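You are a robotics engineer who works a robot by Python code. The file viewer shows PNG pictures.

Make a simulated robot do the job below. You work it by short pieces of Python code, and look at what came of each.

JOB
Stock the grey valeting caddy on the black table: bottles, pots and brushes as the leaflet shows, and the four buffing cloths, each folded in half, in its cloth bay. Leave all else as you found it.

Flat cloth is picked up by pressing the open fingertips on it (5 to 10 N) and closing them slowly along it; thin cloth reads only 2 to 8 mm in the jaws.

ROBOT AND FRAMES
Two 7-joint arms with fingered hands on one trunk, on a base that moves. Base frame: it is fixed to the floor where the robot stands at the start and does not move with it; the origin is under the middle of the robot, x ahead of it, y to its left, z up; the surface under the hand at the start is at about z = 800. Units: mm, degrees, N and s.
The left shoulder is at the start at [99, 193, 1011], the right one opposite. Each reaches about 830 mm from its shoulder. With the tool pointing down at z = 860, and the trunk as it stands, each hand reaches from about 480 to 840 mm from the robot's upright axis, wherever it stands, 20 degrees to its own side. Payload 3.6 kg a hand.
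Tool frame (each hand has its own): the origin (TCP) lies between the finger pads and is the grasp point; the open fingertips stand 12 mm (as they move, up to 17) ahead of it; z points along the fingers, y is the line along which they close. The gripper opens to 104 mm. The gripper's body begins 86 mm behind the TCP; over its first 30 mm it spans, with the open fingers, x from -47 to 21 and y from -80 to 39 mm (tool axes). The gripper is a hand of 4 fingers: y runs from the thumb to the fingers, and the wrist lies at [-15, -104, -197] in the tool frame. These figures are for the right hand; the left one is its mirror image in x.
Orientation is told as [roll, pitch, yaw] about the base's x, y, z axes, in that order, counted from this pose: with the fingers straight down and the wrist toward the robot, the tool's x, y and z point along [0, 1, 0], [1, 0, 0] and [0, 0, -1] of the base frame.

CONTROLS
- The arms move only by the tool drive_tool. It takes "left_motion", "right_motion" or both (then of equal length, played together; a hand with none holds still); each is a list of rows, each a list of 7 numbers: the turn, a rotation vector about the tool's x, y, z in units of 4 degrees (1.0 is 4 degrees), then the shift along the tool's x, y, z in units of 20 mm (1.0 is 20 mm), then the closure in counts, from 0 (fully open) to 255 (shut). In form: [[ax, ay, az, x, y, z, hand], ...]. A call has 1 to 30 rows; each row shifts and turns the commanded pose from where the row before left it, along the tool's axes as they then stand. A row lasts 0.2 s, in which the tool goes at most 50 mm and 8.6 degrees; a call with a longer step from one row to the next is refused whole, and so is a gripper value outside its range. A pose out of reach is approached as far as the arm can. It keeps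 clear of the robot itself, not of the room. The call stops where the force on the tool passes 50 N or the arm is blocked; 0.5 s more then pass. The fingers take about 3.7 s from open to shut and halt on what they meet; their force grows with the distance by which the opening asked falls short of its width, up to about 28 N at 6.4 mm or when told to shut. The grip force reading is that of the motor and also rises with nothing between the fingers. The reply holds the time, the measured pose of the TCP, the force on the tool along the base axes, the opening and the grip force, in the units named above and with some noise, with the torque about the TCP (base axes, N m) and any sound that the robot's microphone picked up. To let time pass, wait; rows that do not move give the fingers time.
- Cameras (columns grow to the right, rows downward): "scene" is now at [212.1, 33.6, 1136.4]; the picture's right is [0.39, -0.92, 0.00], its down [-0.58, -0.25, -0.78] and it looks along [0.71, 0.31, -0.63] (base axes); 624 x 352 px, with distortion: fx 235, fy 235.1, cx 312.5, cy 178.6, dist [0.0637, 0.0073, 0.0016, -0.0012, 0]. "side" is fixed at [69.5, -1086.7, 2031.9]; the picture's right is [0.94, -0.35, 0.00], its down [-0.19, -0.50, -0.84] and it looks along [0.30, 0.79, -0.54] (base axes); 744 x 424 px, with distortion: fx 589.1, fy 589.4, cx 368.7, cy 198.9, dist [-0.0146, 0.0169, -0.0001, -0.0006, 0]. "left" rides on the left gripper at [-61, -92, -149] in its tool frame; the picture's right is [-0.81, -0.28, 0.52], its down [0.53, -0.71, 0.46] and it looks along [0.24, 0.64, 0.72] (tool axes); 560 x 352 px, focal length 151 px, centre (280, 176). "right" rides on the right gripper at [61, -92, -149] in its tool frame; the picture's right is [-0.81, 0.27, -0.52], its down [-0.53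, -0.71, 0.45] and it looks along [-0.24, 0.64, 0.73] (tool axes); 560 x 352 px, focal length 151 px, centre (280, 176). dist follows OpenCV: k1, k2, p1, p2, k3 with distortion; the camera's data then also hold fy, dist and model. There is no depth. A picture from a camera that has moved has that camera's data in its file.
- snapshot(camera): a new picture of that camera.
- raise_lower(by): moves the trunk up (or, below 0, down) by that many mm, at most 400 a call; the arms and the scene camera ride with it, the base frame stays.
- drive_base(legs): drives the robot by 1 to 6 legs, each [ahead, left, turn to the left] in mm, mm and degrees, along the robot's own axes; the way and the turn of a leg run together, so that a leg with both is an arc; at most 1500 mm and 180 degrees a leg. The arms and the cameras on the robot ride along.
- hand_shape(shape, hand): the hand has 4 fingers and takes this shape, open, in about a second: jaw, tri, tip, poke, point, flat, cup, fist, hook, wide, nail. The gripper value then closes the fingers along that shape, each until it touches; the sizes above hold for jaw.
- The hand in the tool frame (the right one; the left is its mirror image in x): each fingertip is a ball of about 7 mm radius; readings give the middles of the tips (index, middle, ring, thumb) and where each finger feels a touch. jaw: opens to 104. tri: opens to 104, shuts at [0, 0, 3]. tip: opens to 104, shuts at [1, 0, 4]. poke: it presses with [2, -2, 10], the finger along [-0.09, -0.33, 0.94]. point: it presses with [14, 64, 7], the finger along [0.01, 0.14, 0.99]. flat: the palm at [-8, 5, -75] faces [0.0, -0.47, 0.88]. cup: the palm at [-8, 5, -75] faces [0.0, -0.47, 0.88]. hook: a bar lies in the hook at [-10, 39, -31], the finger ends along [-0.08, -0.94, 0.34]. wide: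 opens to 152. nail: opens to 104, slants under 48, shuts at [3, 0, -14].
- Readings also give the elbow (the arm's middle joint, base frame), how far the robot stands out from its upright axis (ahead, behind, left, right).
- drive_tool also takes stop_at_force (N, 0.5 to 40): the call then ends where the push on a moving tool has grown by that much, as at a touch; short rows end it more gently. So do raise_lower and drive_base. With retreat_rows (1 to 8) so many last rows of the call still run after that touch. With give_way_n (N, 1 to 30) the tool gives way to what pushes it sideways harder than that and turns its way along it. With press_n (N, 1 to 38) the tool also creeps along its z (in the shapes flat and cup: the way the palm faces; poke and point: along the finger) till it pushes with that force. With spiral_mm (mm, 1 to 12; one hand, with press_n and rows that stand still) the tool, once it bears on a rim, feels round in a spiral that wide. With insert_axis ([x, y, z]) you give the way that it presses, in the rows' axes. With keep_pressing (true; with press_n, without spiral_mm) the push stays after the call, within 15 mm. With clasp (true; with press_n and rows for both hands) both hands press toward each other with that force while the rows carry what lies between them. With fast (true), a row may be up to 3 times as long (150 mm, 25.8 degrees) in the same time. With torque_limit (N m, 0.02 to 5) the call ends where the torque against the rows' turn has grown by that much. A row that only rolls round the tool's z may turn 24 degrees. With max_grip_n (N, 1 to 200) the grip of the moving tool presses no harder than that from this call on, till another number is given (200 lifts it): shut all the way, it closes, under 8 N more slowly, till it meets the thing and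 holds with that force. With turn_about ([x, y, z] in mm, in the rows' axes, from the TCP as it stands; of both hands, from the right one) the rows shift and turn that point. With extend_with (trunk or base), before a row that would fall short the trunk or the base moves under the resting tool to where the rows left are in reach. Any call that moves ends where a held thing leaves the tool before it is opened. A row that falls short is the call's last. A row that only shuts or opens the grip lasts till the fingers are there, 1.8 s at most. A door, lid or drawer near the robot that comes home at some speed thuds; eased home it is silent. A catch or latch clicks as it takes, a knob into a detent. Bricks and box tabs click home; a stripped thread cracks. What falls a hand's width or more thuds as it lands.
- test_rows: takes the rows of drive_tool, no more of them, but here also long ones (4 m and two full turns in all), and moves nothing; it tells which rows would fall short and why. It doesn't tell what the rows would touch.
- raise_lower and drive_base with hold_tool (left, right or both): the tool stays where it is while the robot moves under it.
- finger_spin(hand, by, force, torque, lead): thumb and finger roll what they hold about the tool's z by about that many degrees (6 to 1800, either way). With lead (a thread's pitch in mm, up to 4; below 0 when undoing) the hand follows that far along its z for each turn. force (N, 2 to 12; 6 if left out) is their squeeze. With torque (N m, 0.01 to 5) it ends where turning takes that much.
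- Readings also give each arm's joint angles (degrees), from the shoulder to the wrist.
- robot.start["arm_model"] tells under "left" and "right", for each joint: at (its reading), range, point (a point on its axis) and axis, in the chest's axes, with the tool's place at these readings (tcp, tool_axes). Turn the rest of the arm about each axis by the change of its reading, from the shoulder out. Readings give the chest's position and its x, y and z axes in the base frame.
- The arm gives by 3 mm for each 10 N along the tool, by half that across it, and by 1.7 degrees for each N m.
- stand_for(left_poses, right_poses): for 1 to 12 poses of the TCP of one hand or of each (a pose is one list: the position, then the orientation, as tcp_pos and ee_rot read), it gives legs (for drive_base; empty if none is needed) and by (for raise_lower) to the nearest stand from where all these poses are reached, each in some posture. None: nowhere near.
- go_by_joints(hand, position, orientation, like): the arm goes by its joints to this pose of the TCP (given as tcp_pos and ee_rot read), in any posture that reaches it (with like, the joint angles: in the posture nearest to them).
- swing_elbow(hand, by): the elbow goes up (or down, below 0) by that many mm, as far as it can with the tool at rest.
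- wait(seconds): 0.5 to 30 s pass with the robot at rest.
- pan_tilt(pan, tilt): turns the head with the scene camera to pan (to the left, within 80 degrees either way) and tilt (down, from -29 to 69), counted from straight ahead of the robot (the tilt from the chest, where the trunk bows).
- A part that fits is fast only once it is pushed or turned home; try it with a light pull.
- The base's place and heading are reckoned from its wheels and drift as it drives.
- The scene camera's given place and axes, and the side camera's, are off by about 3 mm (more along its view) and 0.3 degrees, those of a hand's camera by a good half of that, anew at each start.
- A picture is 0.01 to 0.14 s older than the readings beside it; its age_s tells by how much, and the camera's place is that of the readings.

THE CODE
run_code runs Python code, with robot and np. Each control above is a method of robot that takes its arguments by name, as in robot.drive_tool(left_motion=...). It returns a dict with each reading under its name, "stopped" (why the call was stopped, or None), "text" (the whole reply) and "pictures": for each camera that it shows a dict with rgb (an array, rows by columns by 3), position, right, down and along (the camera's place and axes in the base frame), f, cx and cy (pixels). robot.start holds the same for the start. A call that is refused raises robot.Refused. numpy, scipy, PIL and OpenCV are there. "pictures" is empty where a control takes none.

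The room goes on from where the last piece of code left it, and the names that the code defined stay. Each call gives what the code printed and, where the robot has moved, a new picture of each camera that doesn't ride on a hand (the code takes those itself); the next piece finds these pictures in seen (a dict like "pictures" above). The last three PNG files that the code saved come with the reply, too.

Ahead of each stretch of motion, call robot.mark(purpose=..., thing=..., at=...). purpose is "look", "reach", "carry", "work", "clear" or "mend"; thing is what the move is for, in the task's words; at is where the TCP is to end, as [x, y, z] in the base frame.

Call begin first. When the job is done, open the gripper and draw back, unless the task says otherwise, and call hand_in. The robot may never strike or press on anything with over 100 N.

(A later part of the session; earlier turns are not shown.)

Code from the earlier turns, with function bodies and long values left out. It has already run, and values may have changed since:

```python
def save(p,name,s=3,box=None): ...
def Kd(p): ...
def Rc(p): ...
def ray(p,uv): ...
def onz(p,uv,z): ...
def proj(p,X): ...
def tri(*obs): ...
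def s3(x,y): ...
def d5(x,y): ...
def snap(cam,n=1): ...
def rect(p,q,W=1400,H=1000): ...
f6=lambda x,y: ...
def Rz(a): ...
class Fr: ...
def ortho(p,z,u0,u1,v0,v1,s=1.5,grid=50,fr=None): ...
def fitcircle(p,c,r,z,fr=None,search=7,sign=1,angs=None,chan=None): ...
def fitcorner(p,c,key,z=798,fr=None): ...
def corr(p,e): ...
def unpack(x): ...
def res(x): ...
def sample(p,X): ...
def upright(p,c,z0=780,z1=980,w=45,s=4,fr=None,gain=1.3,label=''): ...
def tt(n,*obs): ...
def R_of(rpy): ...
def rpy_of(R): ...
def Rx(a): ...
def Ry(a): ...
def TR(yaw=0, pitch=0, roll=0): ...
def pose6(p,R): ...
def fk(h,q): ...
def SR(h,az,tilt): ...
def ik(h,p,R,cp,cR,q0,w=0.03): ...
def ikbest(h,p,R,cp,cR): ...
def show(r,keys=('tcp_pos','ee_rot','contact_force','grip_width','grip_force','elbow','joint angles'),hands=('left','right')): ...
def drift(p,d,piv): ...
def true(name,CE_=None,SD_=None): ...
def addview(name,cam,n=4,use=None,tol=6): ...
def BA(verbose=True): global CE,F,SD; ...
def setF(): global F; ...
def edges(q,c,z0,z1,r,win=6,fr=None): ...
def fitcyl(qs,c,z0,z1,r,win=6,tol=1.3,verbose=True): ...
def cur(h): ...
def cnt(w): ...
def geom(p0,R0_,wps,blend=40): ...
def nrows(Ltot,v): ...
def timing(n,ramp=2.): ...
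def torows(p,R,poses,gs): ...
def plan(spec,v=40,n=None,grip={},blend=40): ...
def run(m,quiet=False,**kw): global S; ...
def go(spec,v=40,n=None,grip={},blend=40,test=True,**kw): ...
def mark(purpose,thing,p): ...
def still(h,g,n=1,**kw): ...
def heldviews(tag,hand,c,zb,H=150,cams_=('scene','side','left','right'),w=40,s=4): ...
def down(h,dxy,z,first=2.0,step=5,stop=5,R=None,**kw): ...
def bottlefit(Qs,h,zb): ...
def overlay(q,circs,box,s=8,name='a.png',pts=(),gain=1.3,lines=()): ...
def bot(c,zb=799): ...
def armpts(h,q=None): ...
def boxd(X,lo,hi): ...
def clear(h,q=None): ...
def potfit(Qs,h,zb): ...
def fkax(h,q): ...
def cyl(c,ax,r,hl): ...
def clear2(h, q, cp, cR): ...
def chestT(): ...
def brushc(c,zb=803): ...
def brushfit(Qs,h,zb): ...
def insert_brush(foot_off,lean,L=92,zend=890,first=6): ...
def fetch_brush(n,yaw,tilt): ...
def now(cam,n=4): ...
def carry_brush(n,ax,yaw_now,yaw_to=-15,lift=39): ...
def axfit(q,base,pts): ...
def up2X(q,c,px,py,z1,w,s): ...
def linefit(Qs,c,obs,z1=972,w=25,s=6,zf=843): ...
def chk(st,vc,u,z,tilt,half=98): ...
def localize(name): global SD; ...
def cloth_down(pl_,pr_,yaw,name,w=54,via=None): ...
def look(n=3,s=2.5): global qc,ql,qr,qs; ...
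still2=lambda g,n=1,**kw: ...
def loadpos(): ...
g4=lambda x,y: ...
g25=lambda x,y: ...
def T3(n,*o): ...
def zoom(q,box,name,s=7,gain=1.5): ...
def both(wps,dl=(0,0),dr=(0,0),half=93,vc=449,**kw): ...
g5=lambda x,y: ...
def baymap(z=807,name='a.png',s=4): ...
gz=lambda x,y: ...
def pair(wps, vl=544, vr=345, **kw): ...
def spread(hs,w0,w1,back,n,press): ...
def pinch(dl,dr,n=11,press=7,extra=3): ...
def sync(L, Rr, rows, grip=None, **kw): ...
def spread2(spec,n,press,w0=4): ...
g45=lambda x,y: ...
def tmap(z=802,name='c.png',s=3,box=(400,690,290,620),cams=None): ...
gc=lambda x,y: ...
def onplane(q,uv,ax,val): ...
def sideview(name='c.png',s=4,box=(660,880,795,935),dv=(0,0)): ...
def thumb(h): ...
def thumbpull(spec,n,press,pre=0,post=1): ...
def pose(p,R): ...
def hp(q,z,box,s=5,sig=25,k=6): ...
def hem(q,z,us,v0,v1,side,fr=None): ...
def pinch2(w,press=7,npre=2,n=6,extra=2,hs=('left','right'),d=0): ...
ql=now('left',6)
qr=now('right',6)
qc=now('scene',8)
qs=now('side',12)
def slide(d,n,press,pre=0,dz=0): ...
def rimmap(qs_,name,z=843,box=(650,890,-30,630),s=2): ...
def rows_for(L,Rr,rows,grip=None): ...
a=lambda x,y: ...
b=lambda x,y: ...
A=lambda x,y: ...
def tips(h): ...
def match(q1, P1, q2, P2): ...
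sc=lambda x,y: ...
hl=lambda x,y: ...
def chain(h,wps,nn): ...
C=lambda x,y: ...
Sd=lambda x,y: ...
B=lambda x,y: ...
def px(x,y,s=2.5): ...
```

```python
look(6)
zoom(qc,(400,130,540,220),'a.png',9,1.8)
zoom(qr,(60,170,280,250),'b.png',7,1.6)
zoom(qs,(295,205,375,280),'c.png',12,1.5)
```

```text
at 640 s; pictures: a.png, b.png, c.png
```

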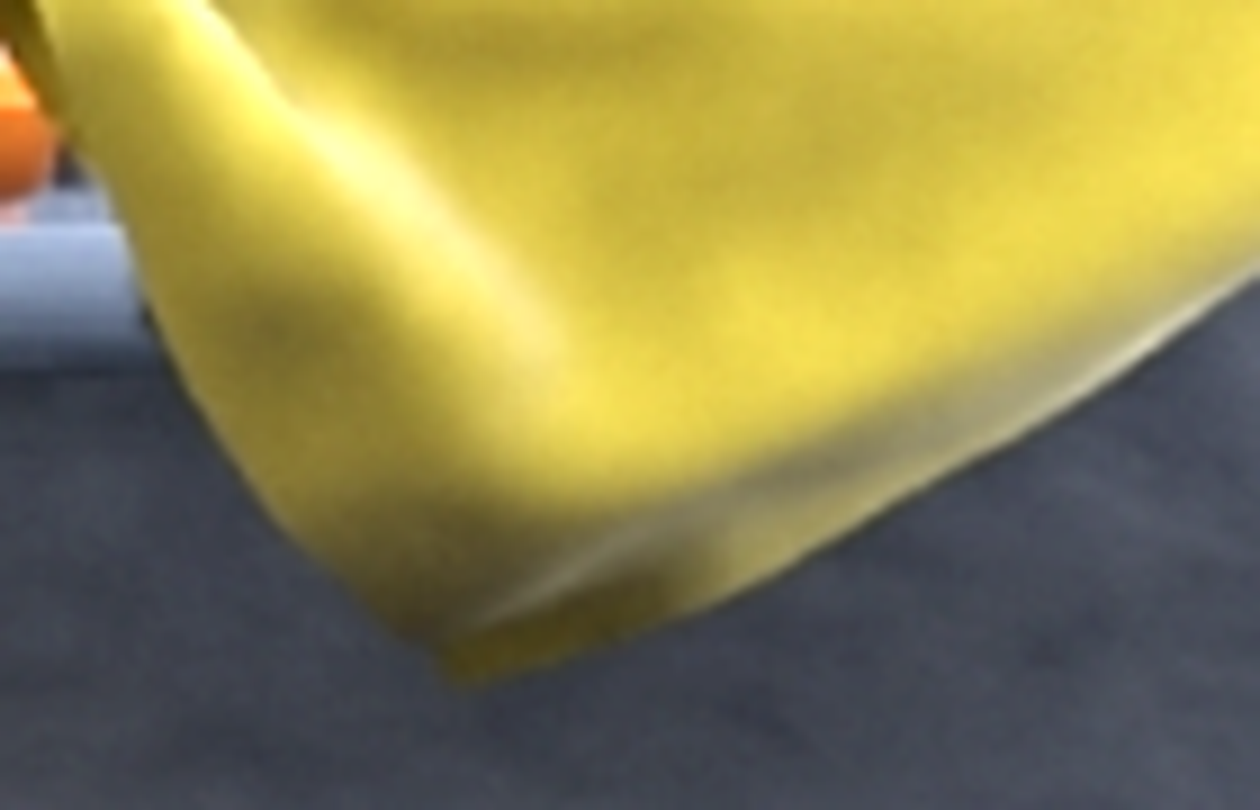

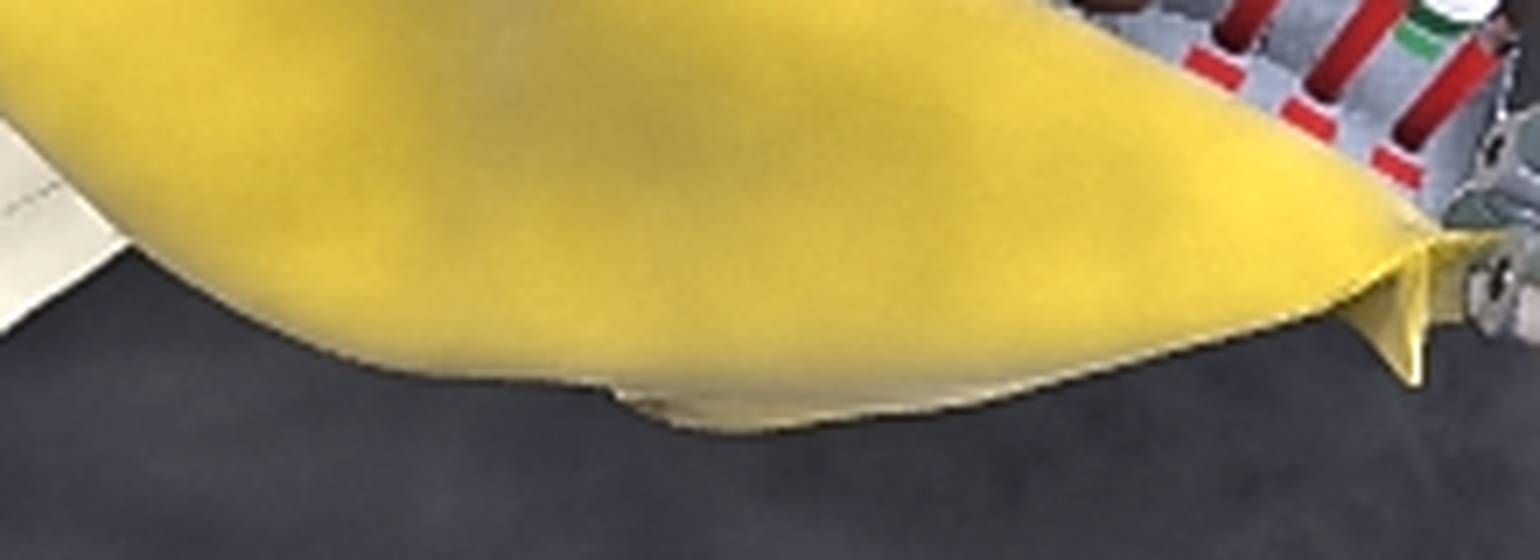

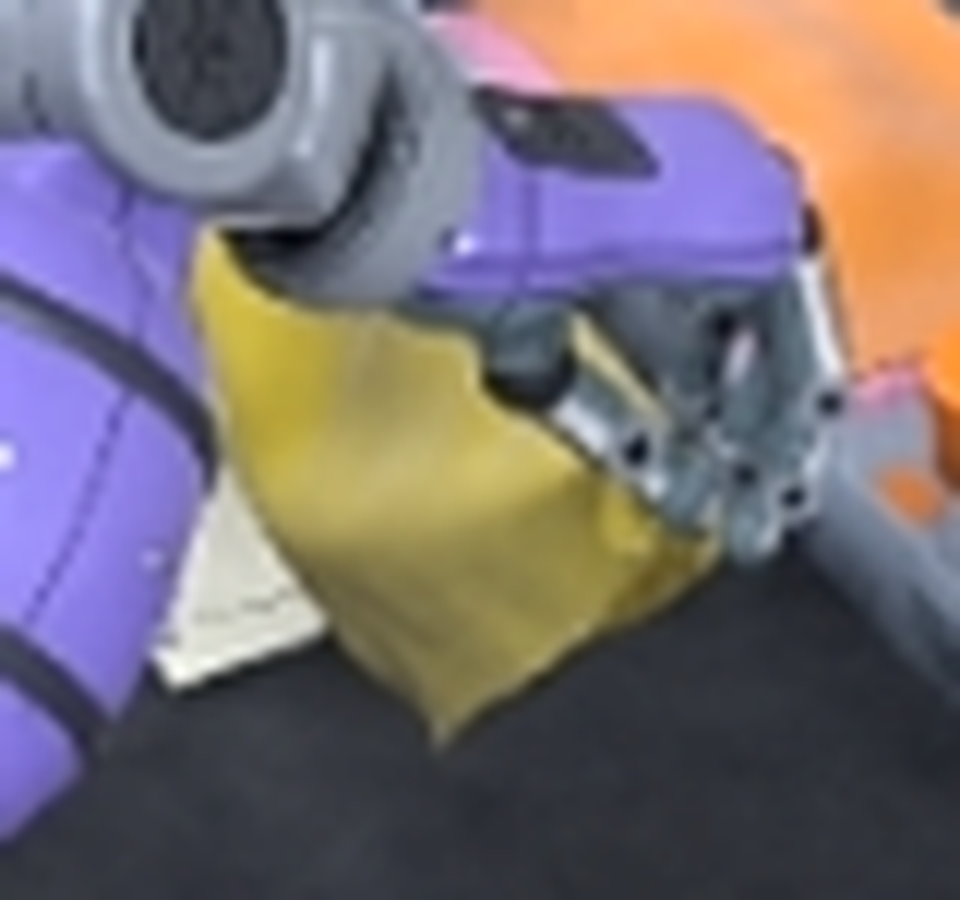

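```python
T3('tip',(qs,(331.3,266.9)),(qc,(450.7,206.0)))
for z in [810,830,850,870,890]:
    print(z,np.round(onplane(qs,(331.3,266.9),2,z),0),np.round(onplane(qc,(450.7,206.0),2,z),0),np.round(onplane(qr,(165,231.5),2,z),0),np.round(onplane(ql,px(826,455),2,z),0))
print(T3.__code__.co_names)
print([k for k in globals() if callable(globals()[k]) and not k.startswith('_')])
```

```text
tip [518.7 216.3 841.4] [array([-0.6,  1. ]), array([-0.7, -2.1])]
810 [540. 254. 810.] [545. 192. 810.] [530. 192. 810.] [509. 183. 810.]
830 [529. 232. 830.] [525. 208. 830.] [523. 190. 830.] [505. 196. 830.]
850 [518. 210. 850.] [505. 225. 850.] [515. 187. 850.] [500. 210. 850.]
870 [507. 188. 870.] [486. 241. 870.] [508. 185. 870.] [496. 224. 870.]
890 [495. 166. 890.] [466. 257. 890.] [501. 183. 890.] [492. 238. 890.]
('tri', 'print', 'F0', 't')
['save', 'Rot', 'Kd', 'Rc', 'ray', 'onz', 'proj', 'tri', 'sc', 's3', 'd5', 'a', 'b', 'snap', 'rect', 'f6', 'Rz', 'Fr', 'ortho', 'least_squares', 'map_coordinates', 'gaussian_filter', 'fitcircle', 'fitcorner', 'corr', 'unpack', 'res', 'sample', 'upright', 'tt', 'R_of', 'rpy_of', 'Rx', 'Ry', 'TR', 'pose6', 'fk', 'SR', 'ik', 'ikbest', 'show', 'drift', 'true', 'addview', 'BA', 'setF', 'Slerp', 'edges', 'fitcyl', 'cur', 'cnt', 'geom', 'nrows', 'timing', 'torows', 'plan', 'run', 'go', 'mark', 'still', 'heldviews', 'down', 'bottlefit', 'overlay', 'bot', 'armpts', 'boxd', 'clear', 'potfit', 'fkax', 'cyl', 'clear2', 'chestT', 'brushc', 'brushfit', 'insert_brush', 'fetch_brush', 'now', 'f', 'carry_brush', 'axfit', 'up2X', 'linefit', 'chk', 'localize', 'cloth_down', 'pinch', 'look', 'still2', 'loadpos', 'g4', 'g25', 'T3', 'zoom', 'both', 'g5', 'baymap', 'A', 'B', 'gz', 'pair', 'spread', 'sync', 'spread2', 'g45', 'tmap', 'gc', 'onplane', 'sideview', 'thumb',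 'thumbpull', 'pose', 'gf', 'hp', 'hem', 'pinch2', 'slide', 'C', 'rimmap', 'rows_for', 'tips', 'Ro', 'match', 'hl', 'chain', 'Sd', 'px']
at 640 s; pictures: none, as the robot has not moved
```

```python
mark('work','yellow buffing cloth',(625,82,890))
RL=TR(-72,-6); RR=TR(-5,-12)
go({'left':[((494,337,988),RL,12),((550,337,962),RL,25),((626,337,892),RL,0)],
    'right':[((491,82,988),RR,12),((547,82,962),RR,25),((623,82,892),TR(-3,-8),0)]},n=18)
robot.wait(seconds=0.5)
look(4)
tmap(801,'c.png',4,box=(450,650,110,330))
```

```text
t 644.1 stopped: None
  left T [625.6 336.5 892.2] rpy [  0.2  -6.1 -71.9] F [-1.  -0.1  0.5] w 0.0 g 27.5 elb [ 416.  671. 1004.] q [123.   9. -70.  66.  91. -65. -18.]
  right T [622.8  81.8 891.3] rpy [-0.1 -8.2 -3. ] F [-0.6 -0.1 -0.6] w 0.0 g 27.9 elb [ 223.  -23. 1023.] q [ 129.   72.  -82.   98. -111.   60. -147.]
    left joints allow a turn about the tool's z of : [30.0, -120.0]
    right joints allow a turn about the tool's z of : [150.0, -10.0]
at 645 s; pictures: scene, side, a.png, b.png, c.png
```

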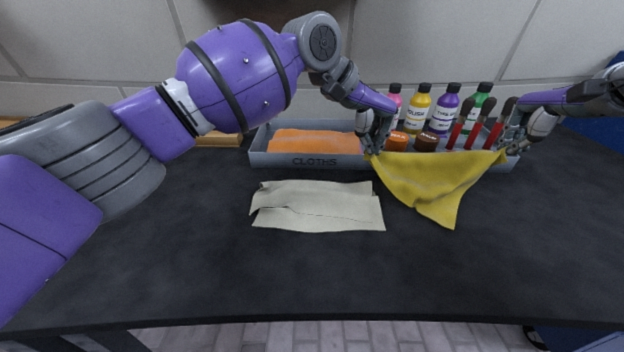

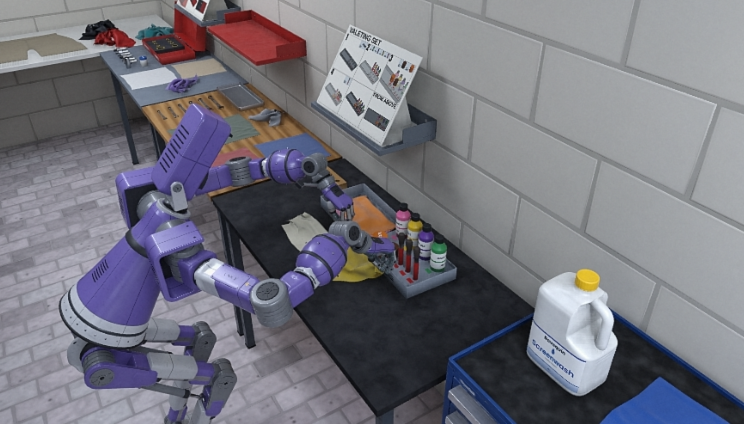

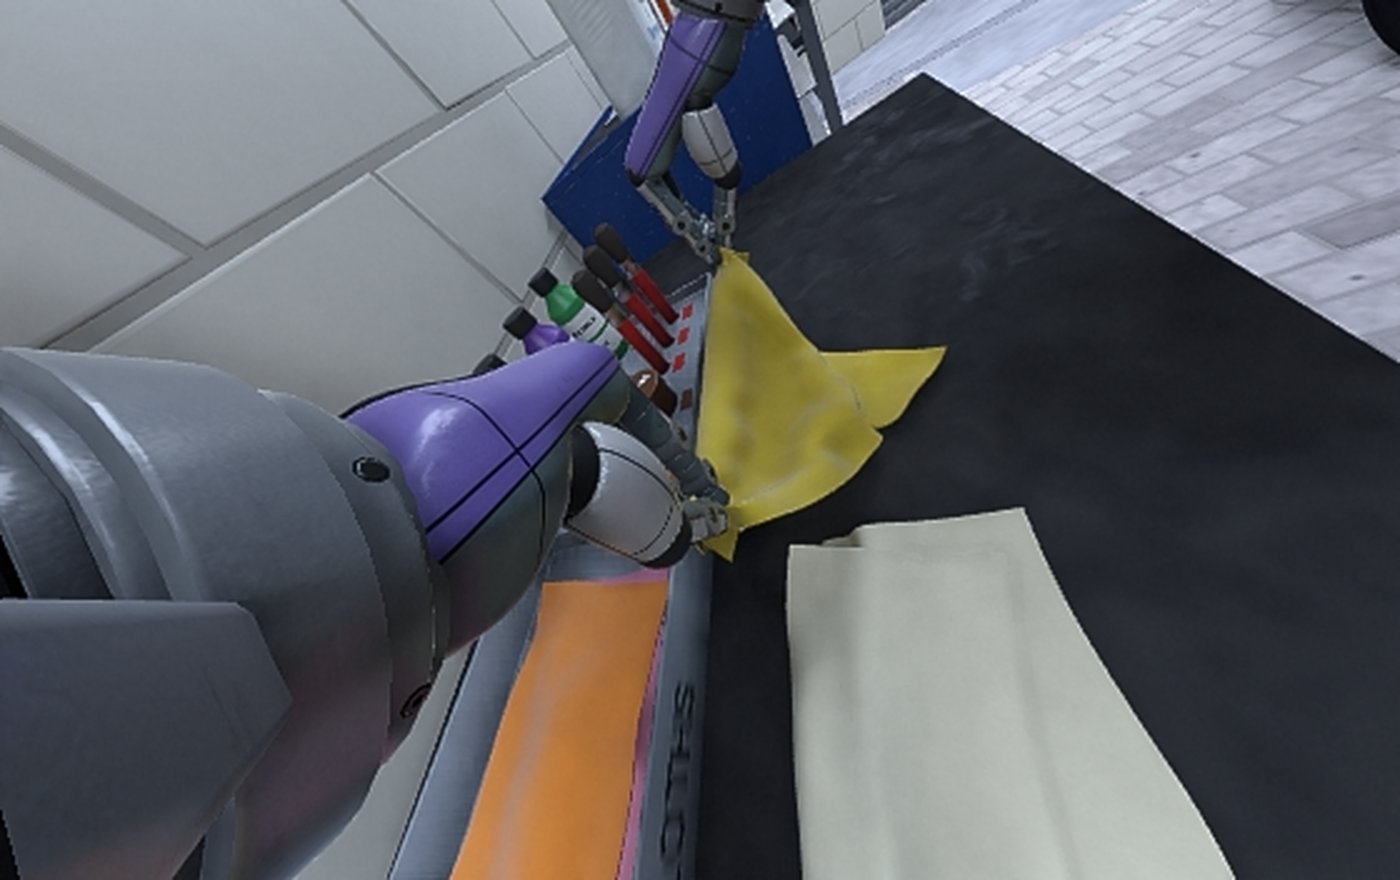

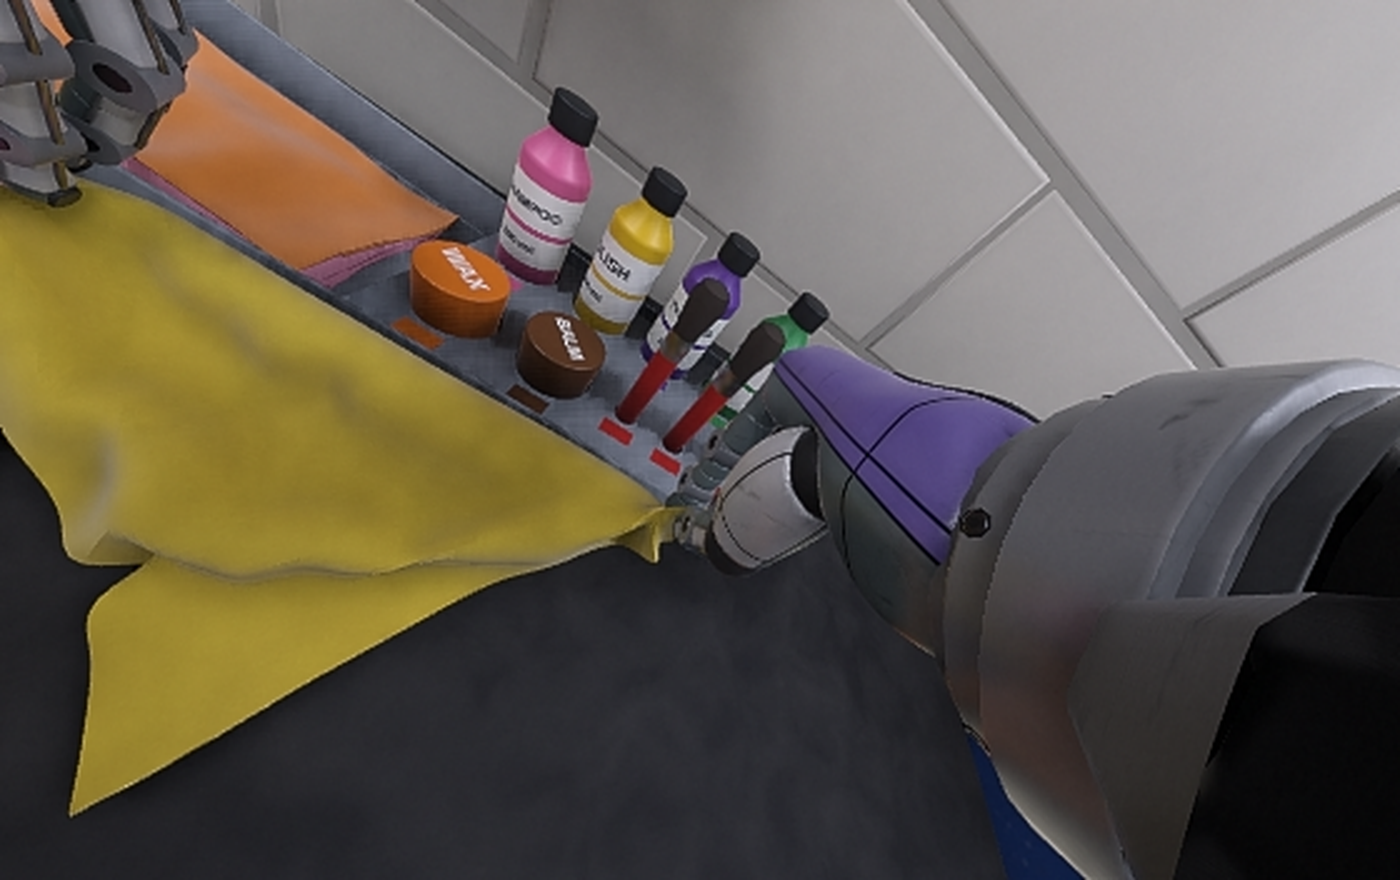

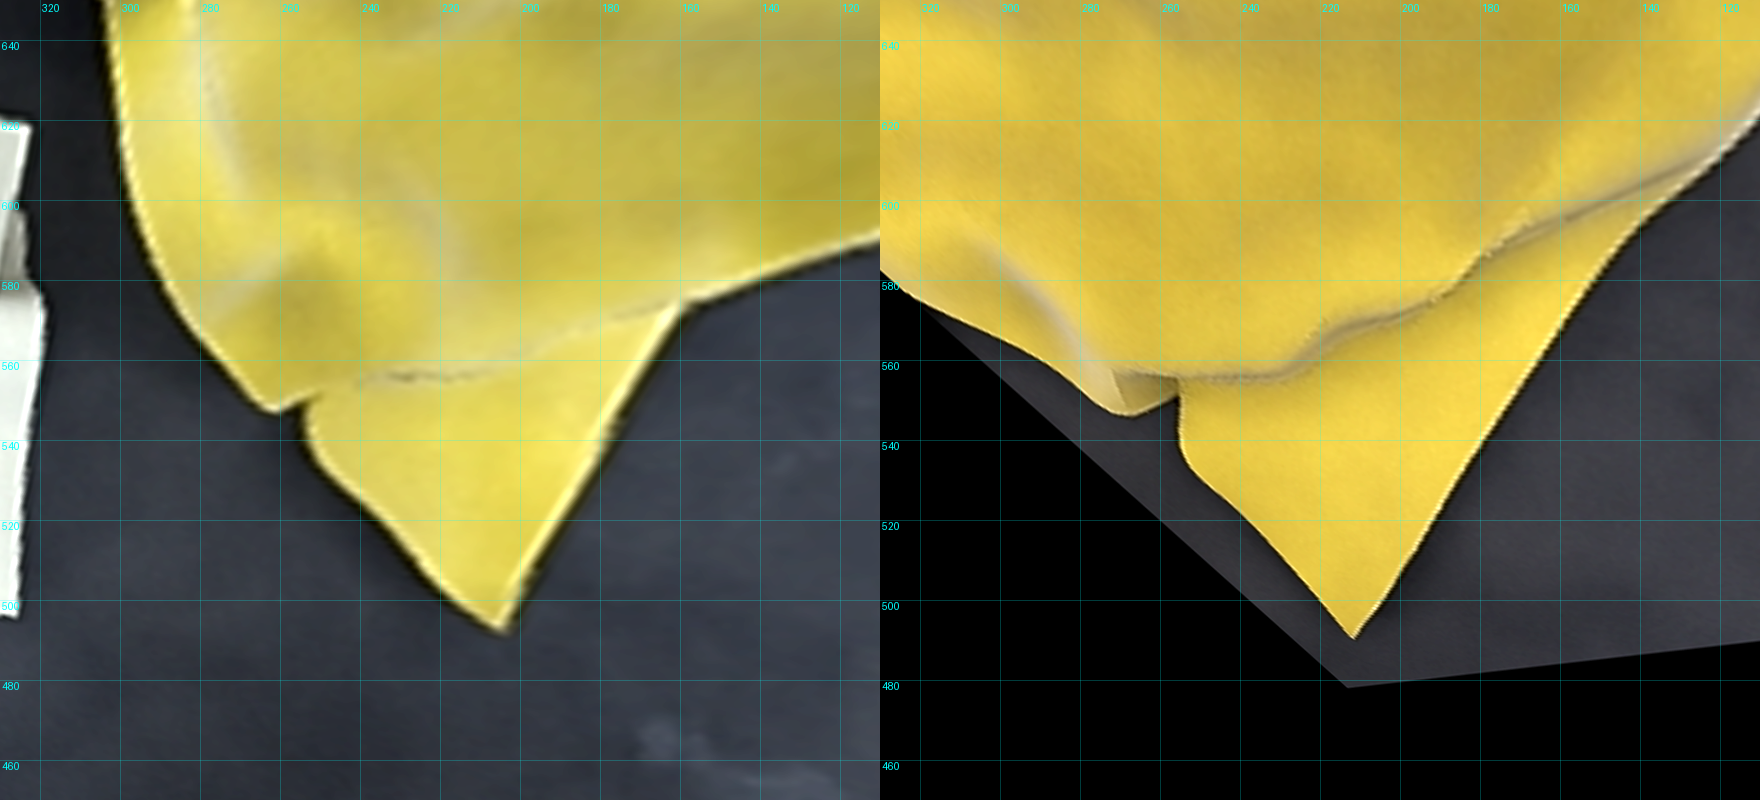

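```python
T3('FR',(ql,px(945,347)),(qr,px(70,816)),(qc,(454,229.5)))
mark('clear','yellow buffing cloth',(634,84,850))
go({'right':[((634,86,850),TR(0,-4),0)]},n=4)
run({'right_motion':[[0,0,0,0,0,0,float(cnt(36))]]})
mark('reach','yellow buffing cloth',(520,190,865))
go({'right':[((625,88,890),TR(0,-3),25),((540,160,890),TR(-8,0),30),((520,190,862),TR(-12,0),0)]},n=9)
look(4)
tmap(801,'c.png',4,box=(450,650,110,330))
```

```text
FR [492.1 209.8 806.2] [array([ 1. , -0.4]), array([ 3.1, -2.3]), array([-0.2, -0.2])]
t 645.8 stopped: None
  right T [633.6  85.8 850.3] rpy [-0.2 -3.9 -0. ] F [ 0.   0.  -0.3] w 0.0 g 28.0 elb [ 241.  -15. 1014.] q [ 126.   69.  -83.   92. -108.   58. -152.]
    right joints allow a turn about the tool's z of : [140.0, -10.0]
t 647.0 stopped: None
  right T [633.2  85.7 850.7] rpy [-0.2 -3.5 -0. ] F [-0.4 -0.3  0.5] w 36.2 g 0.1 elb [ 242.  -14. 1015.] q [ 126.   68.  -83.   92. -108.   58. -153.]
    left_mean force : [-1.02, -0.3, 0.37]
    right_mean force : [-0.24, -0.29, -0.07]
    right_touch : [None, [-15.2, 30.0, 8.8], None, None]
    right joints allow a turn about the tool's z of : [140.0, -10.0]
t 649.5 stopped: None
  right T [519.5 189.3 862. ] rpy [  0.   -0.2 -11.9] F [ 0.  -0.3 -0.4] w 36.0 g 0.1 elb [ 226.  -21. 1024.] q [ 130.   72.  -84.  127. -118.   82. -112.]
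    right joints allow a turn about the tool's z of : [300.0, -40.0]
at 650 s; pictures: scene, side, a.png, b.png, c.png
```

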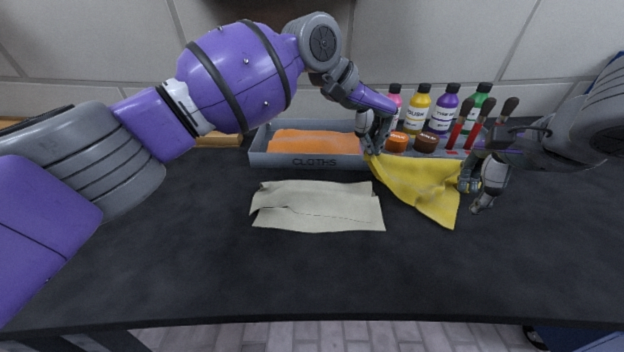

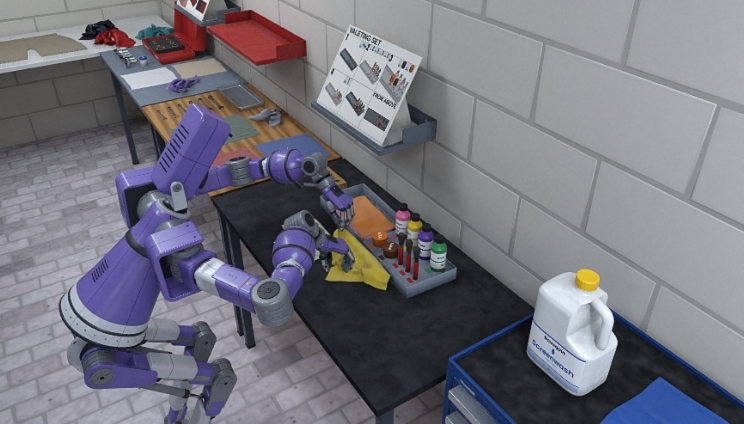

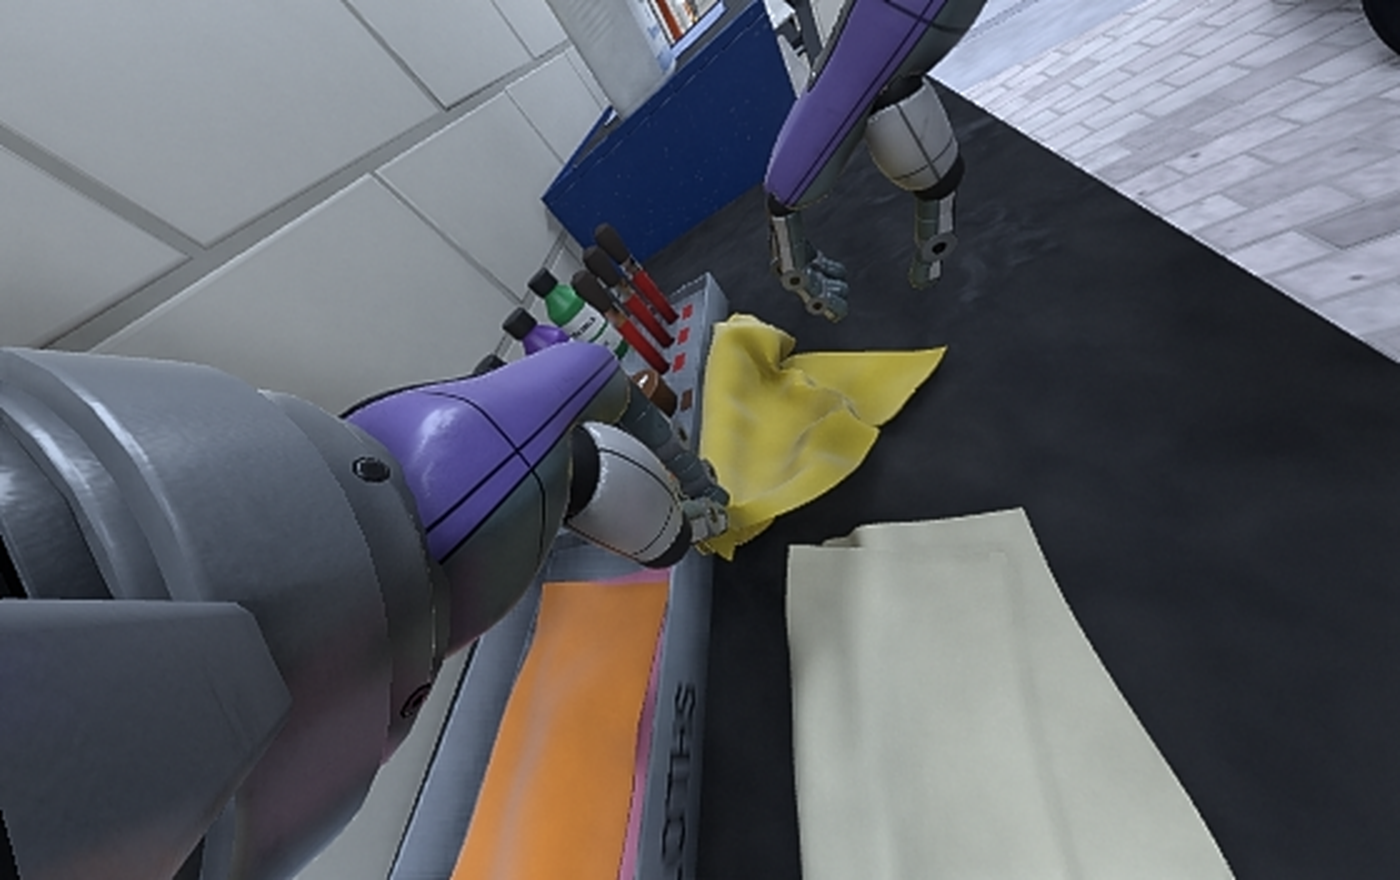

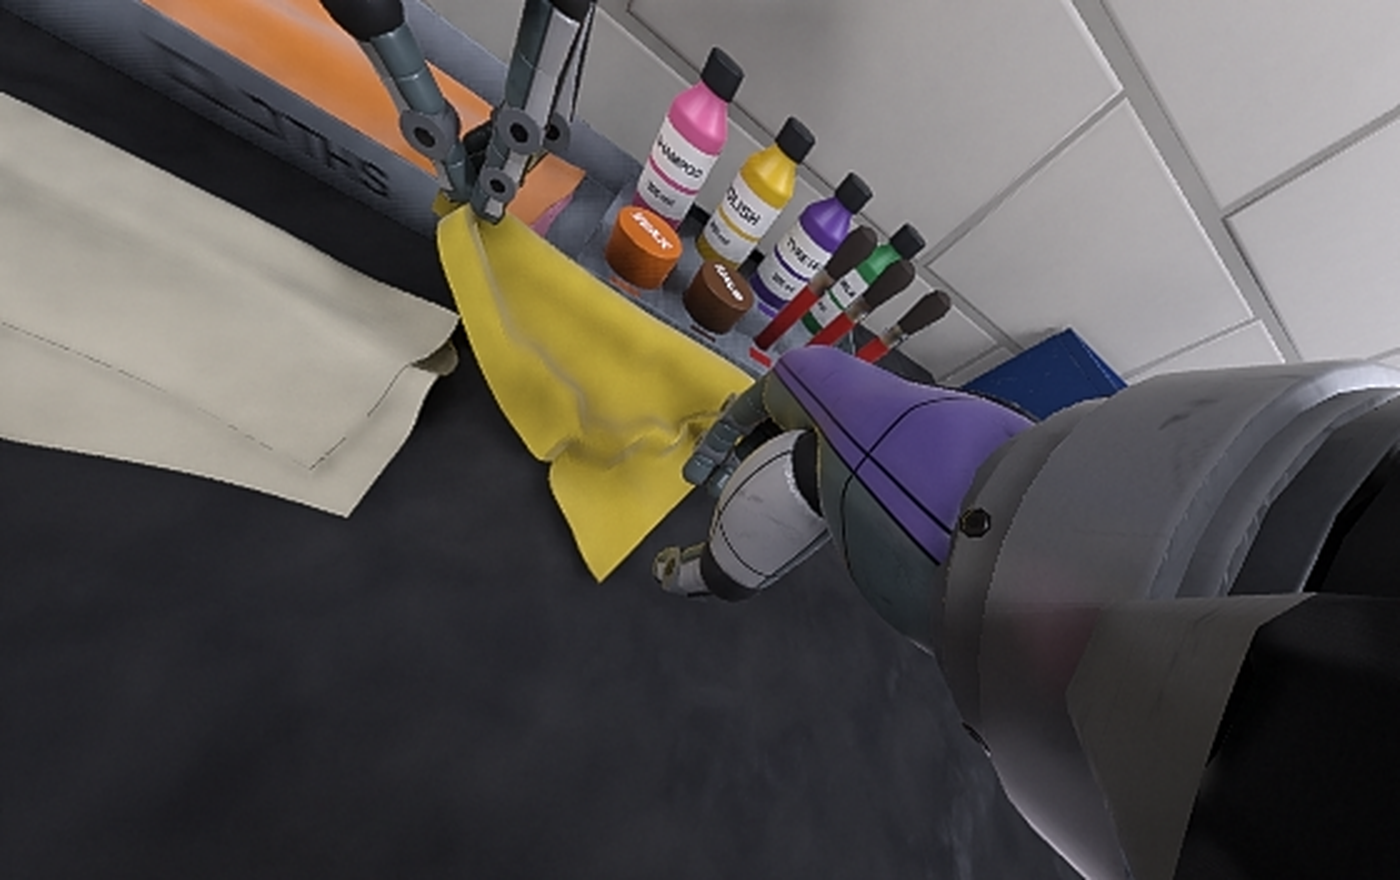

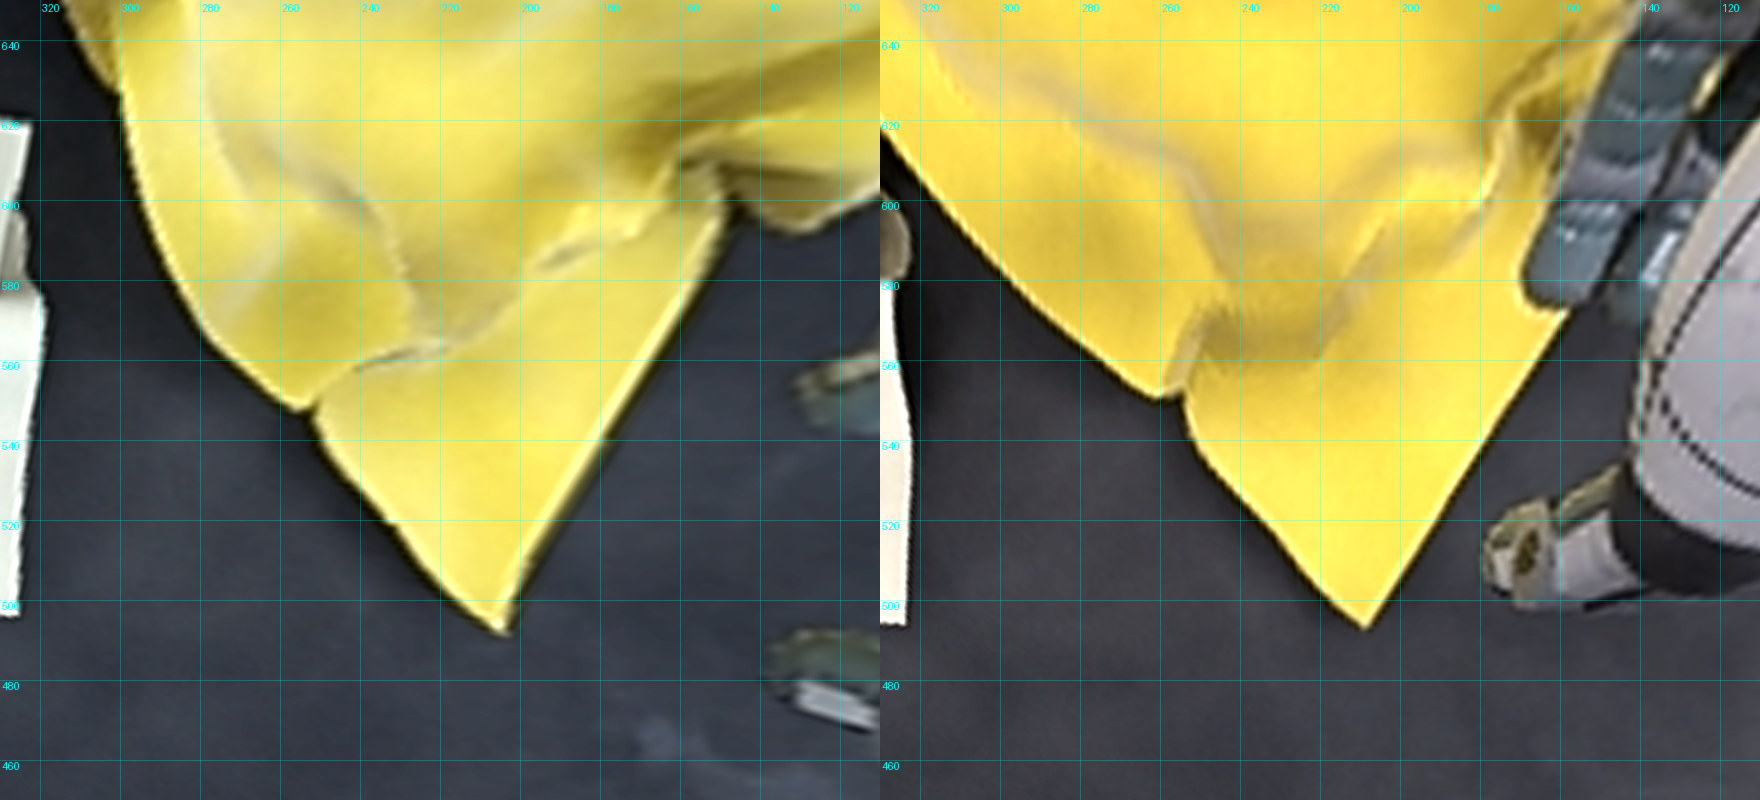

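```python
mark('reach','yellow buffing cloth',(522.5,201,812))
go({'right':[((522,200,835),TR(-20,0),10),((522.5,201,816),TR(-20,0),0)]},n=5)
pinch2(36,press=6,npre=3,n=7,extra=3,hs=('right',))
mark('work','yellow buffing cloth',(526,198,860))
go({'right':[((522.5,201,832),TR(-20,0),10),((526,198,860),TR(-18,0),0)]},n=5)
look(3)
zoom(qr,(190,130,330,270),'a.png',6,1.3)
zoom(ql,(270,90,420,240),'b.png',6,1.3)
zoom(qc,(360,120,530,250),'c.png',7,1.3)
```

```text
t 650.8 stopped: None
  right T [522.5 201.9 816.1] rpy [  0.5   0.  -19.7] F [-0.4 -0.4  0. ] w 36.0 g 0.0 elb [ 247.  -11. 1009.] q [ 124.   67.  -87.  127. -127.   84.  -99.]
    right joints allow a turn about the tool's z of : [300.0, -50.0]
t 654.0 stopped: stopped in row 6 (right hand): the held thing left the tool; the commanded pose is now the measured one
  right T [523.2 202.3 812. ] rpy [  0.5  -0.1 -19.7] F [-0.6 -0.1  5.7] w 0.0 g 0.2 elb [ 248.  -11. 1007.] q [ 123.   67.  -87.  127. -128.   84.  -99.]
    left_mean force : [-1.14, -0.4, 0.48]
    right_mean force : [-1.32, -0.06, 2.79]
    right joints allow a turn about the tool's z of : [290.0, -50.0]
    stopped in row 6 (right hand) : the held thing left the tool; the commanded pose is now the measured one
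[[-6.4, 6.1, 4.3], [11.1, -2.0, 4.8], [27.1, 0.0, 2.1], [-2.7, -4.4, 0.8]] [[5.6, 0.6, 3.6], [-10.9, 5.9, 4.0], [-28.4, 0.2, -0.3], [-1.4, -9.0, 2.7]]
t 655.6 stopped: None
  right T [525.8 197.7 858.1] rpy [  0.   -0.1 -17.8] F [ 0.1 -0.5 -0.1] w 0.0 g 3.1 elb [ 245.  -12. 1021.] q [ 128.   68.  -82.  126. -121.   87. -105.]
    right joints allow a turn about the tool's z of : [300.0, -50.0]
at 656 s; pictures: scene, side, a.png, b.png, c.png
```

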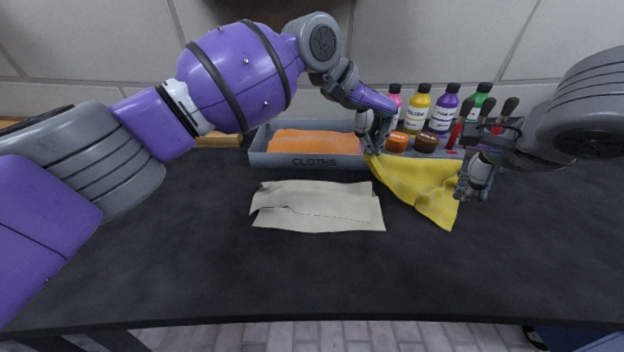

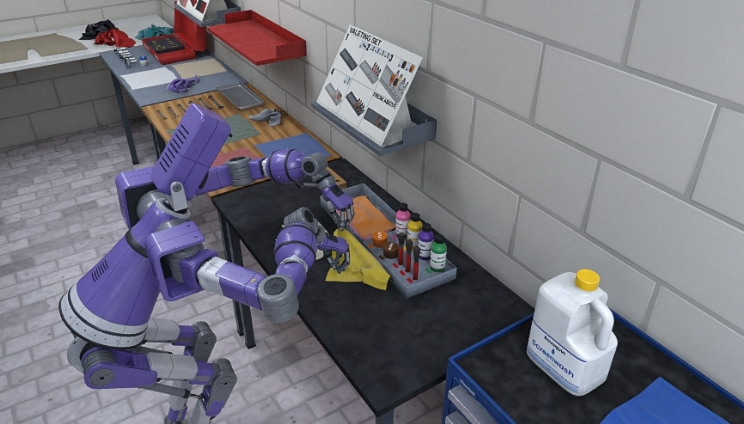

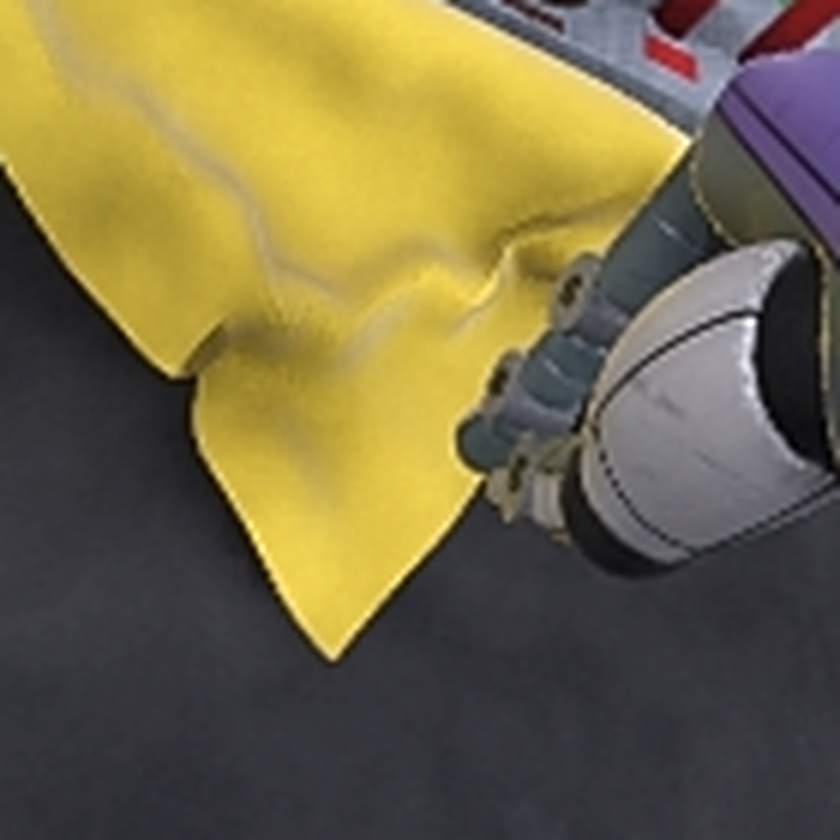

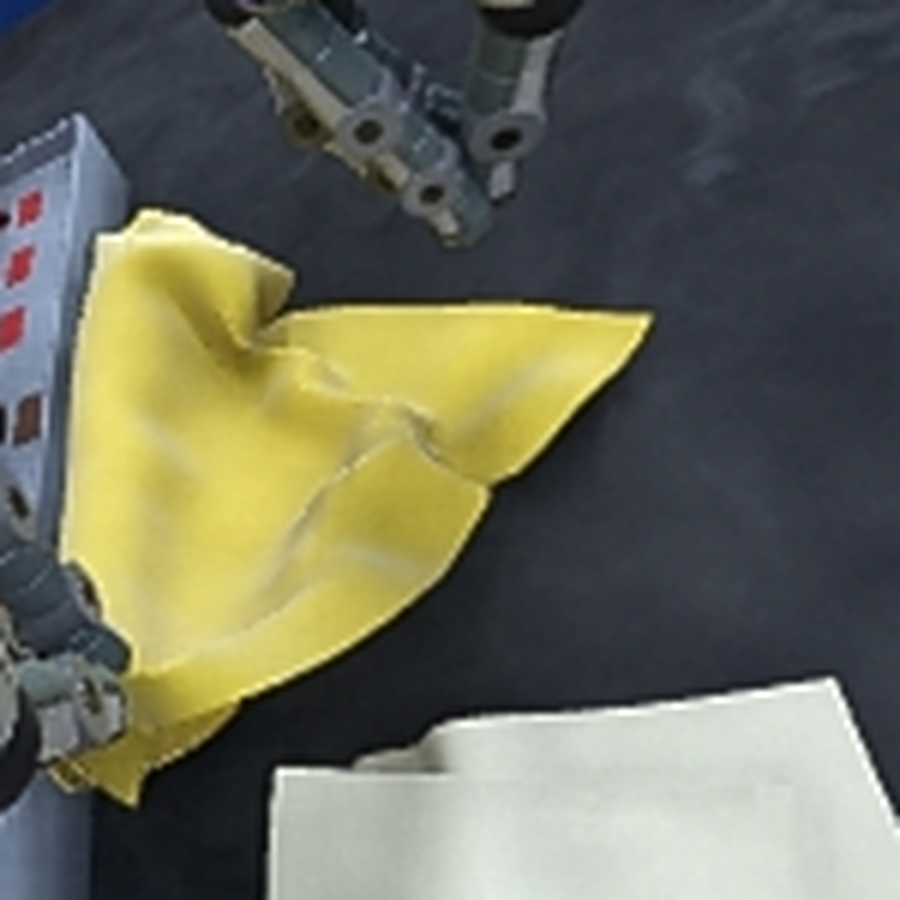

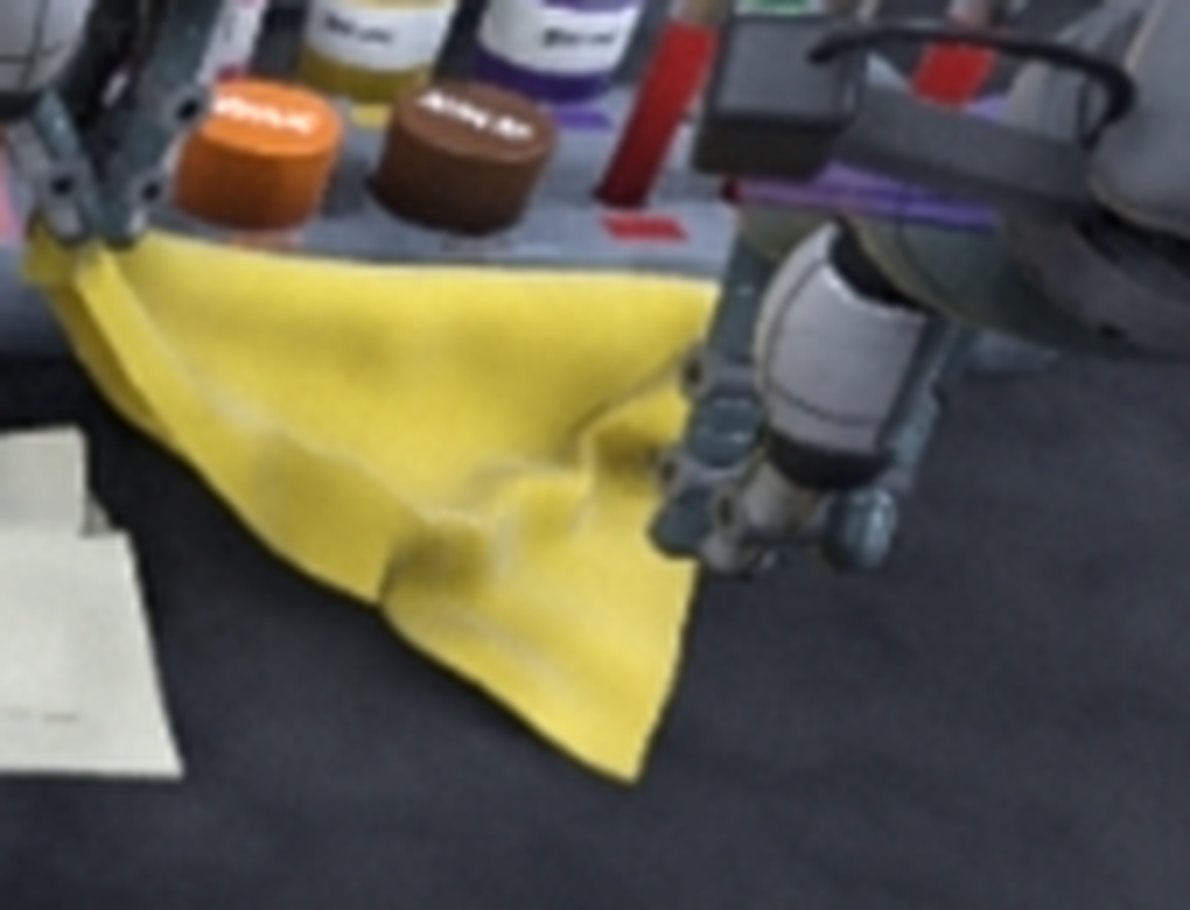

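```python
def zp(box,s,x,y): return (box[0]+(x+0.5)/s-0.5, box[1]+(y+0.5)/s-0.5)
T3('tip',(qr,zp((190,130),6,333,660)),(ql,zp((270,90),6,653,315)),(qc,zp((360,120),7,632,783)))
T3('kink',(qr,zp((190,130),6,185,377)),(ql,zp((270,90),6,490,488)),(qc,zp((360,120),7,380,603)))
T3('kink2',(qr,zp((190,130),6,225,325)),(ql,zp((270,90),6,412,440)),(qc,zp((360,120),7,398,545)))
tmap(803,'c.png',5,box=(470,630,130,290))
```

```text
tip [493.6 211.8 799. ] [array([-0.3, -0.4]), array([0.2, 0.2]), array([0.6, 0. ])]
kink [547.3 258.3 807.6] [array([-0.6, -0.1]), array([-0.4, -0.1]), array([0.3, 0.2])]
kink2 [557.9 252.1 822.4] [array([ 1.7, -1.6]), array([2.7, 2.1]), array([ 1.1, -0.9])]
at 656 s; pictures: c.png
```

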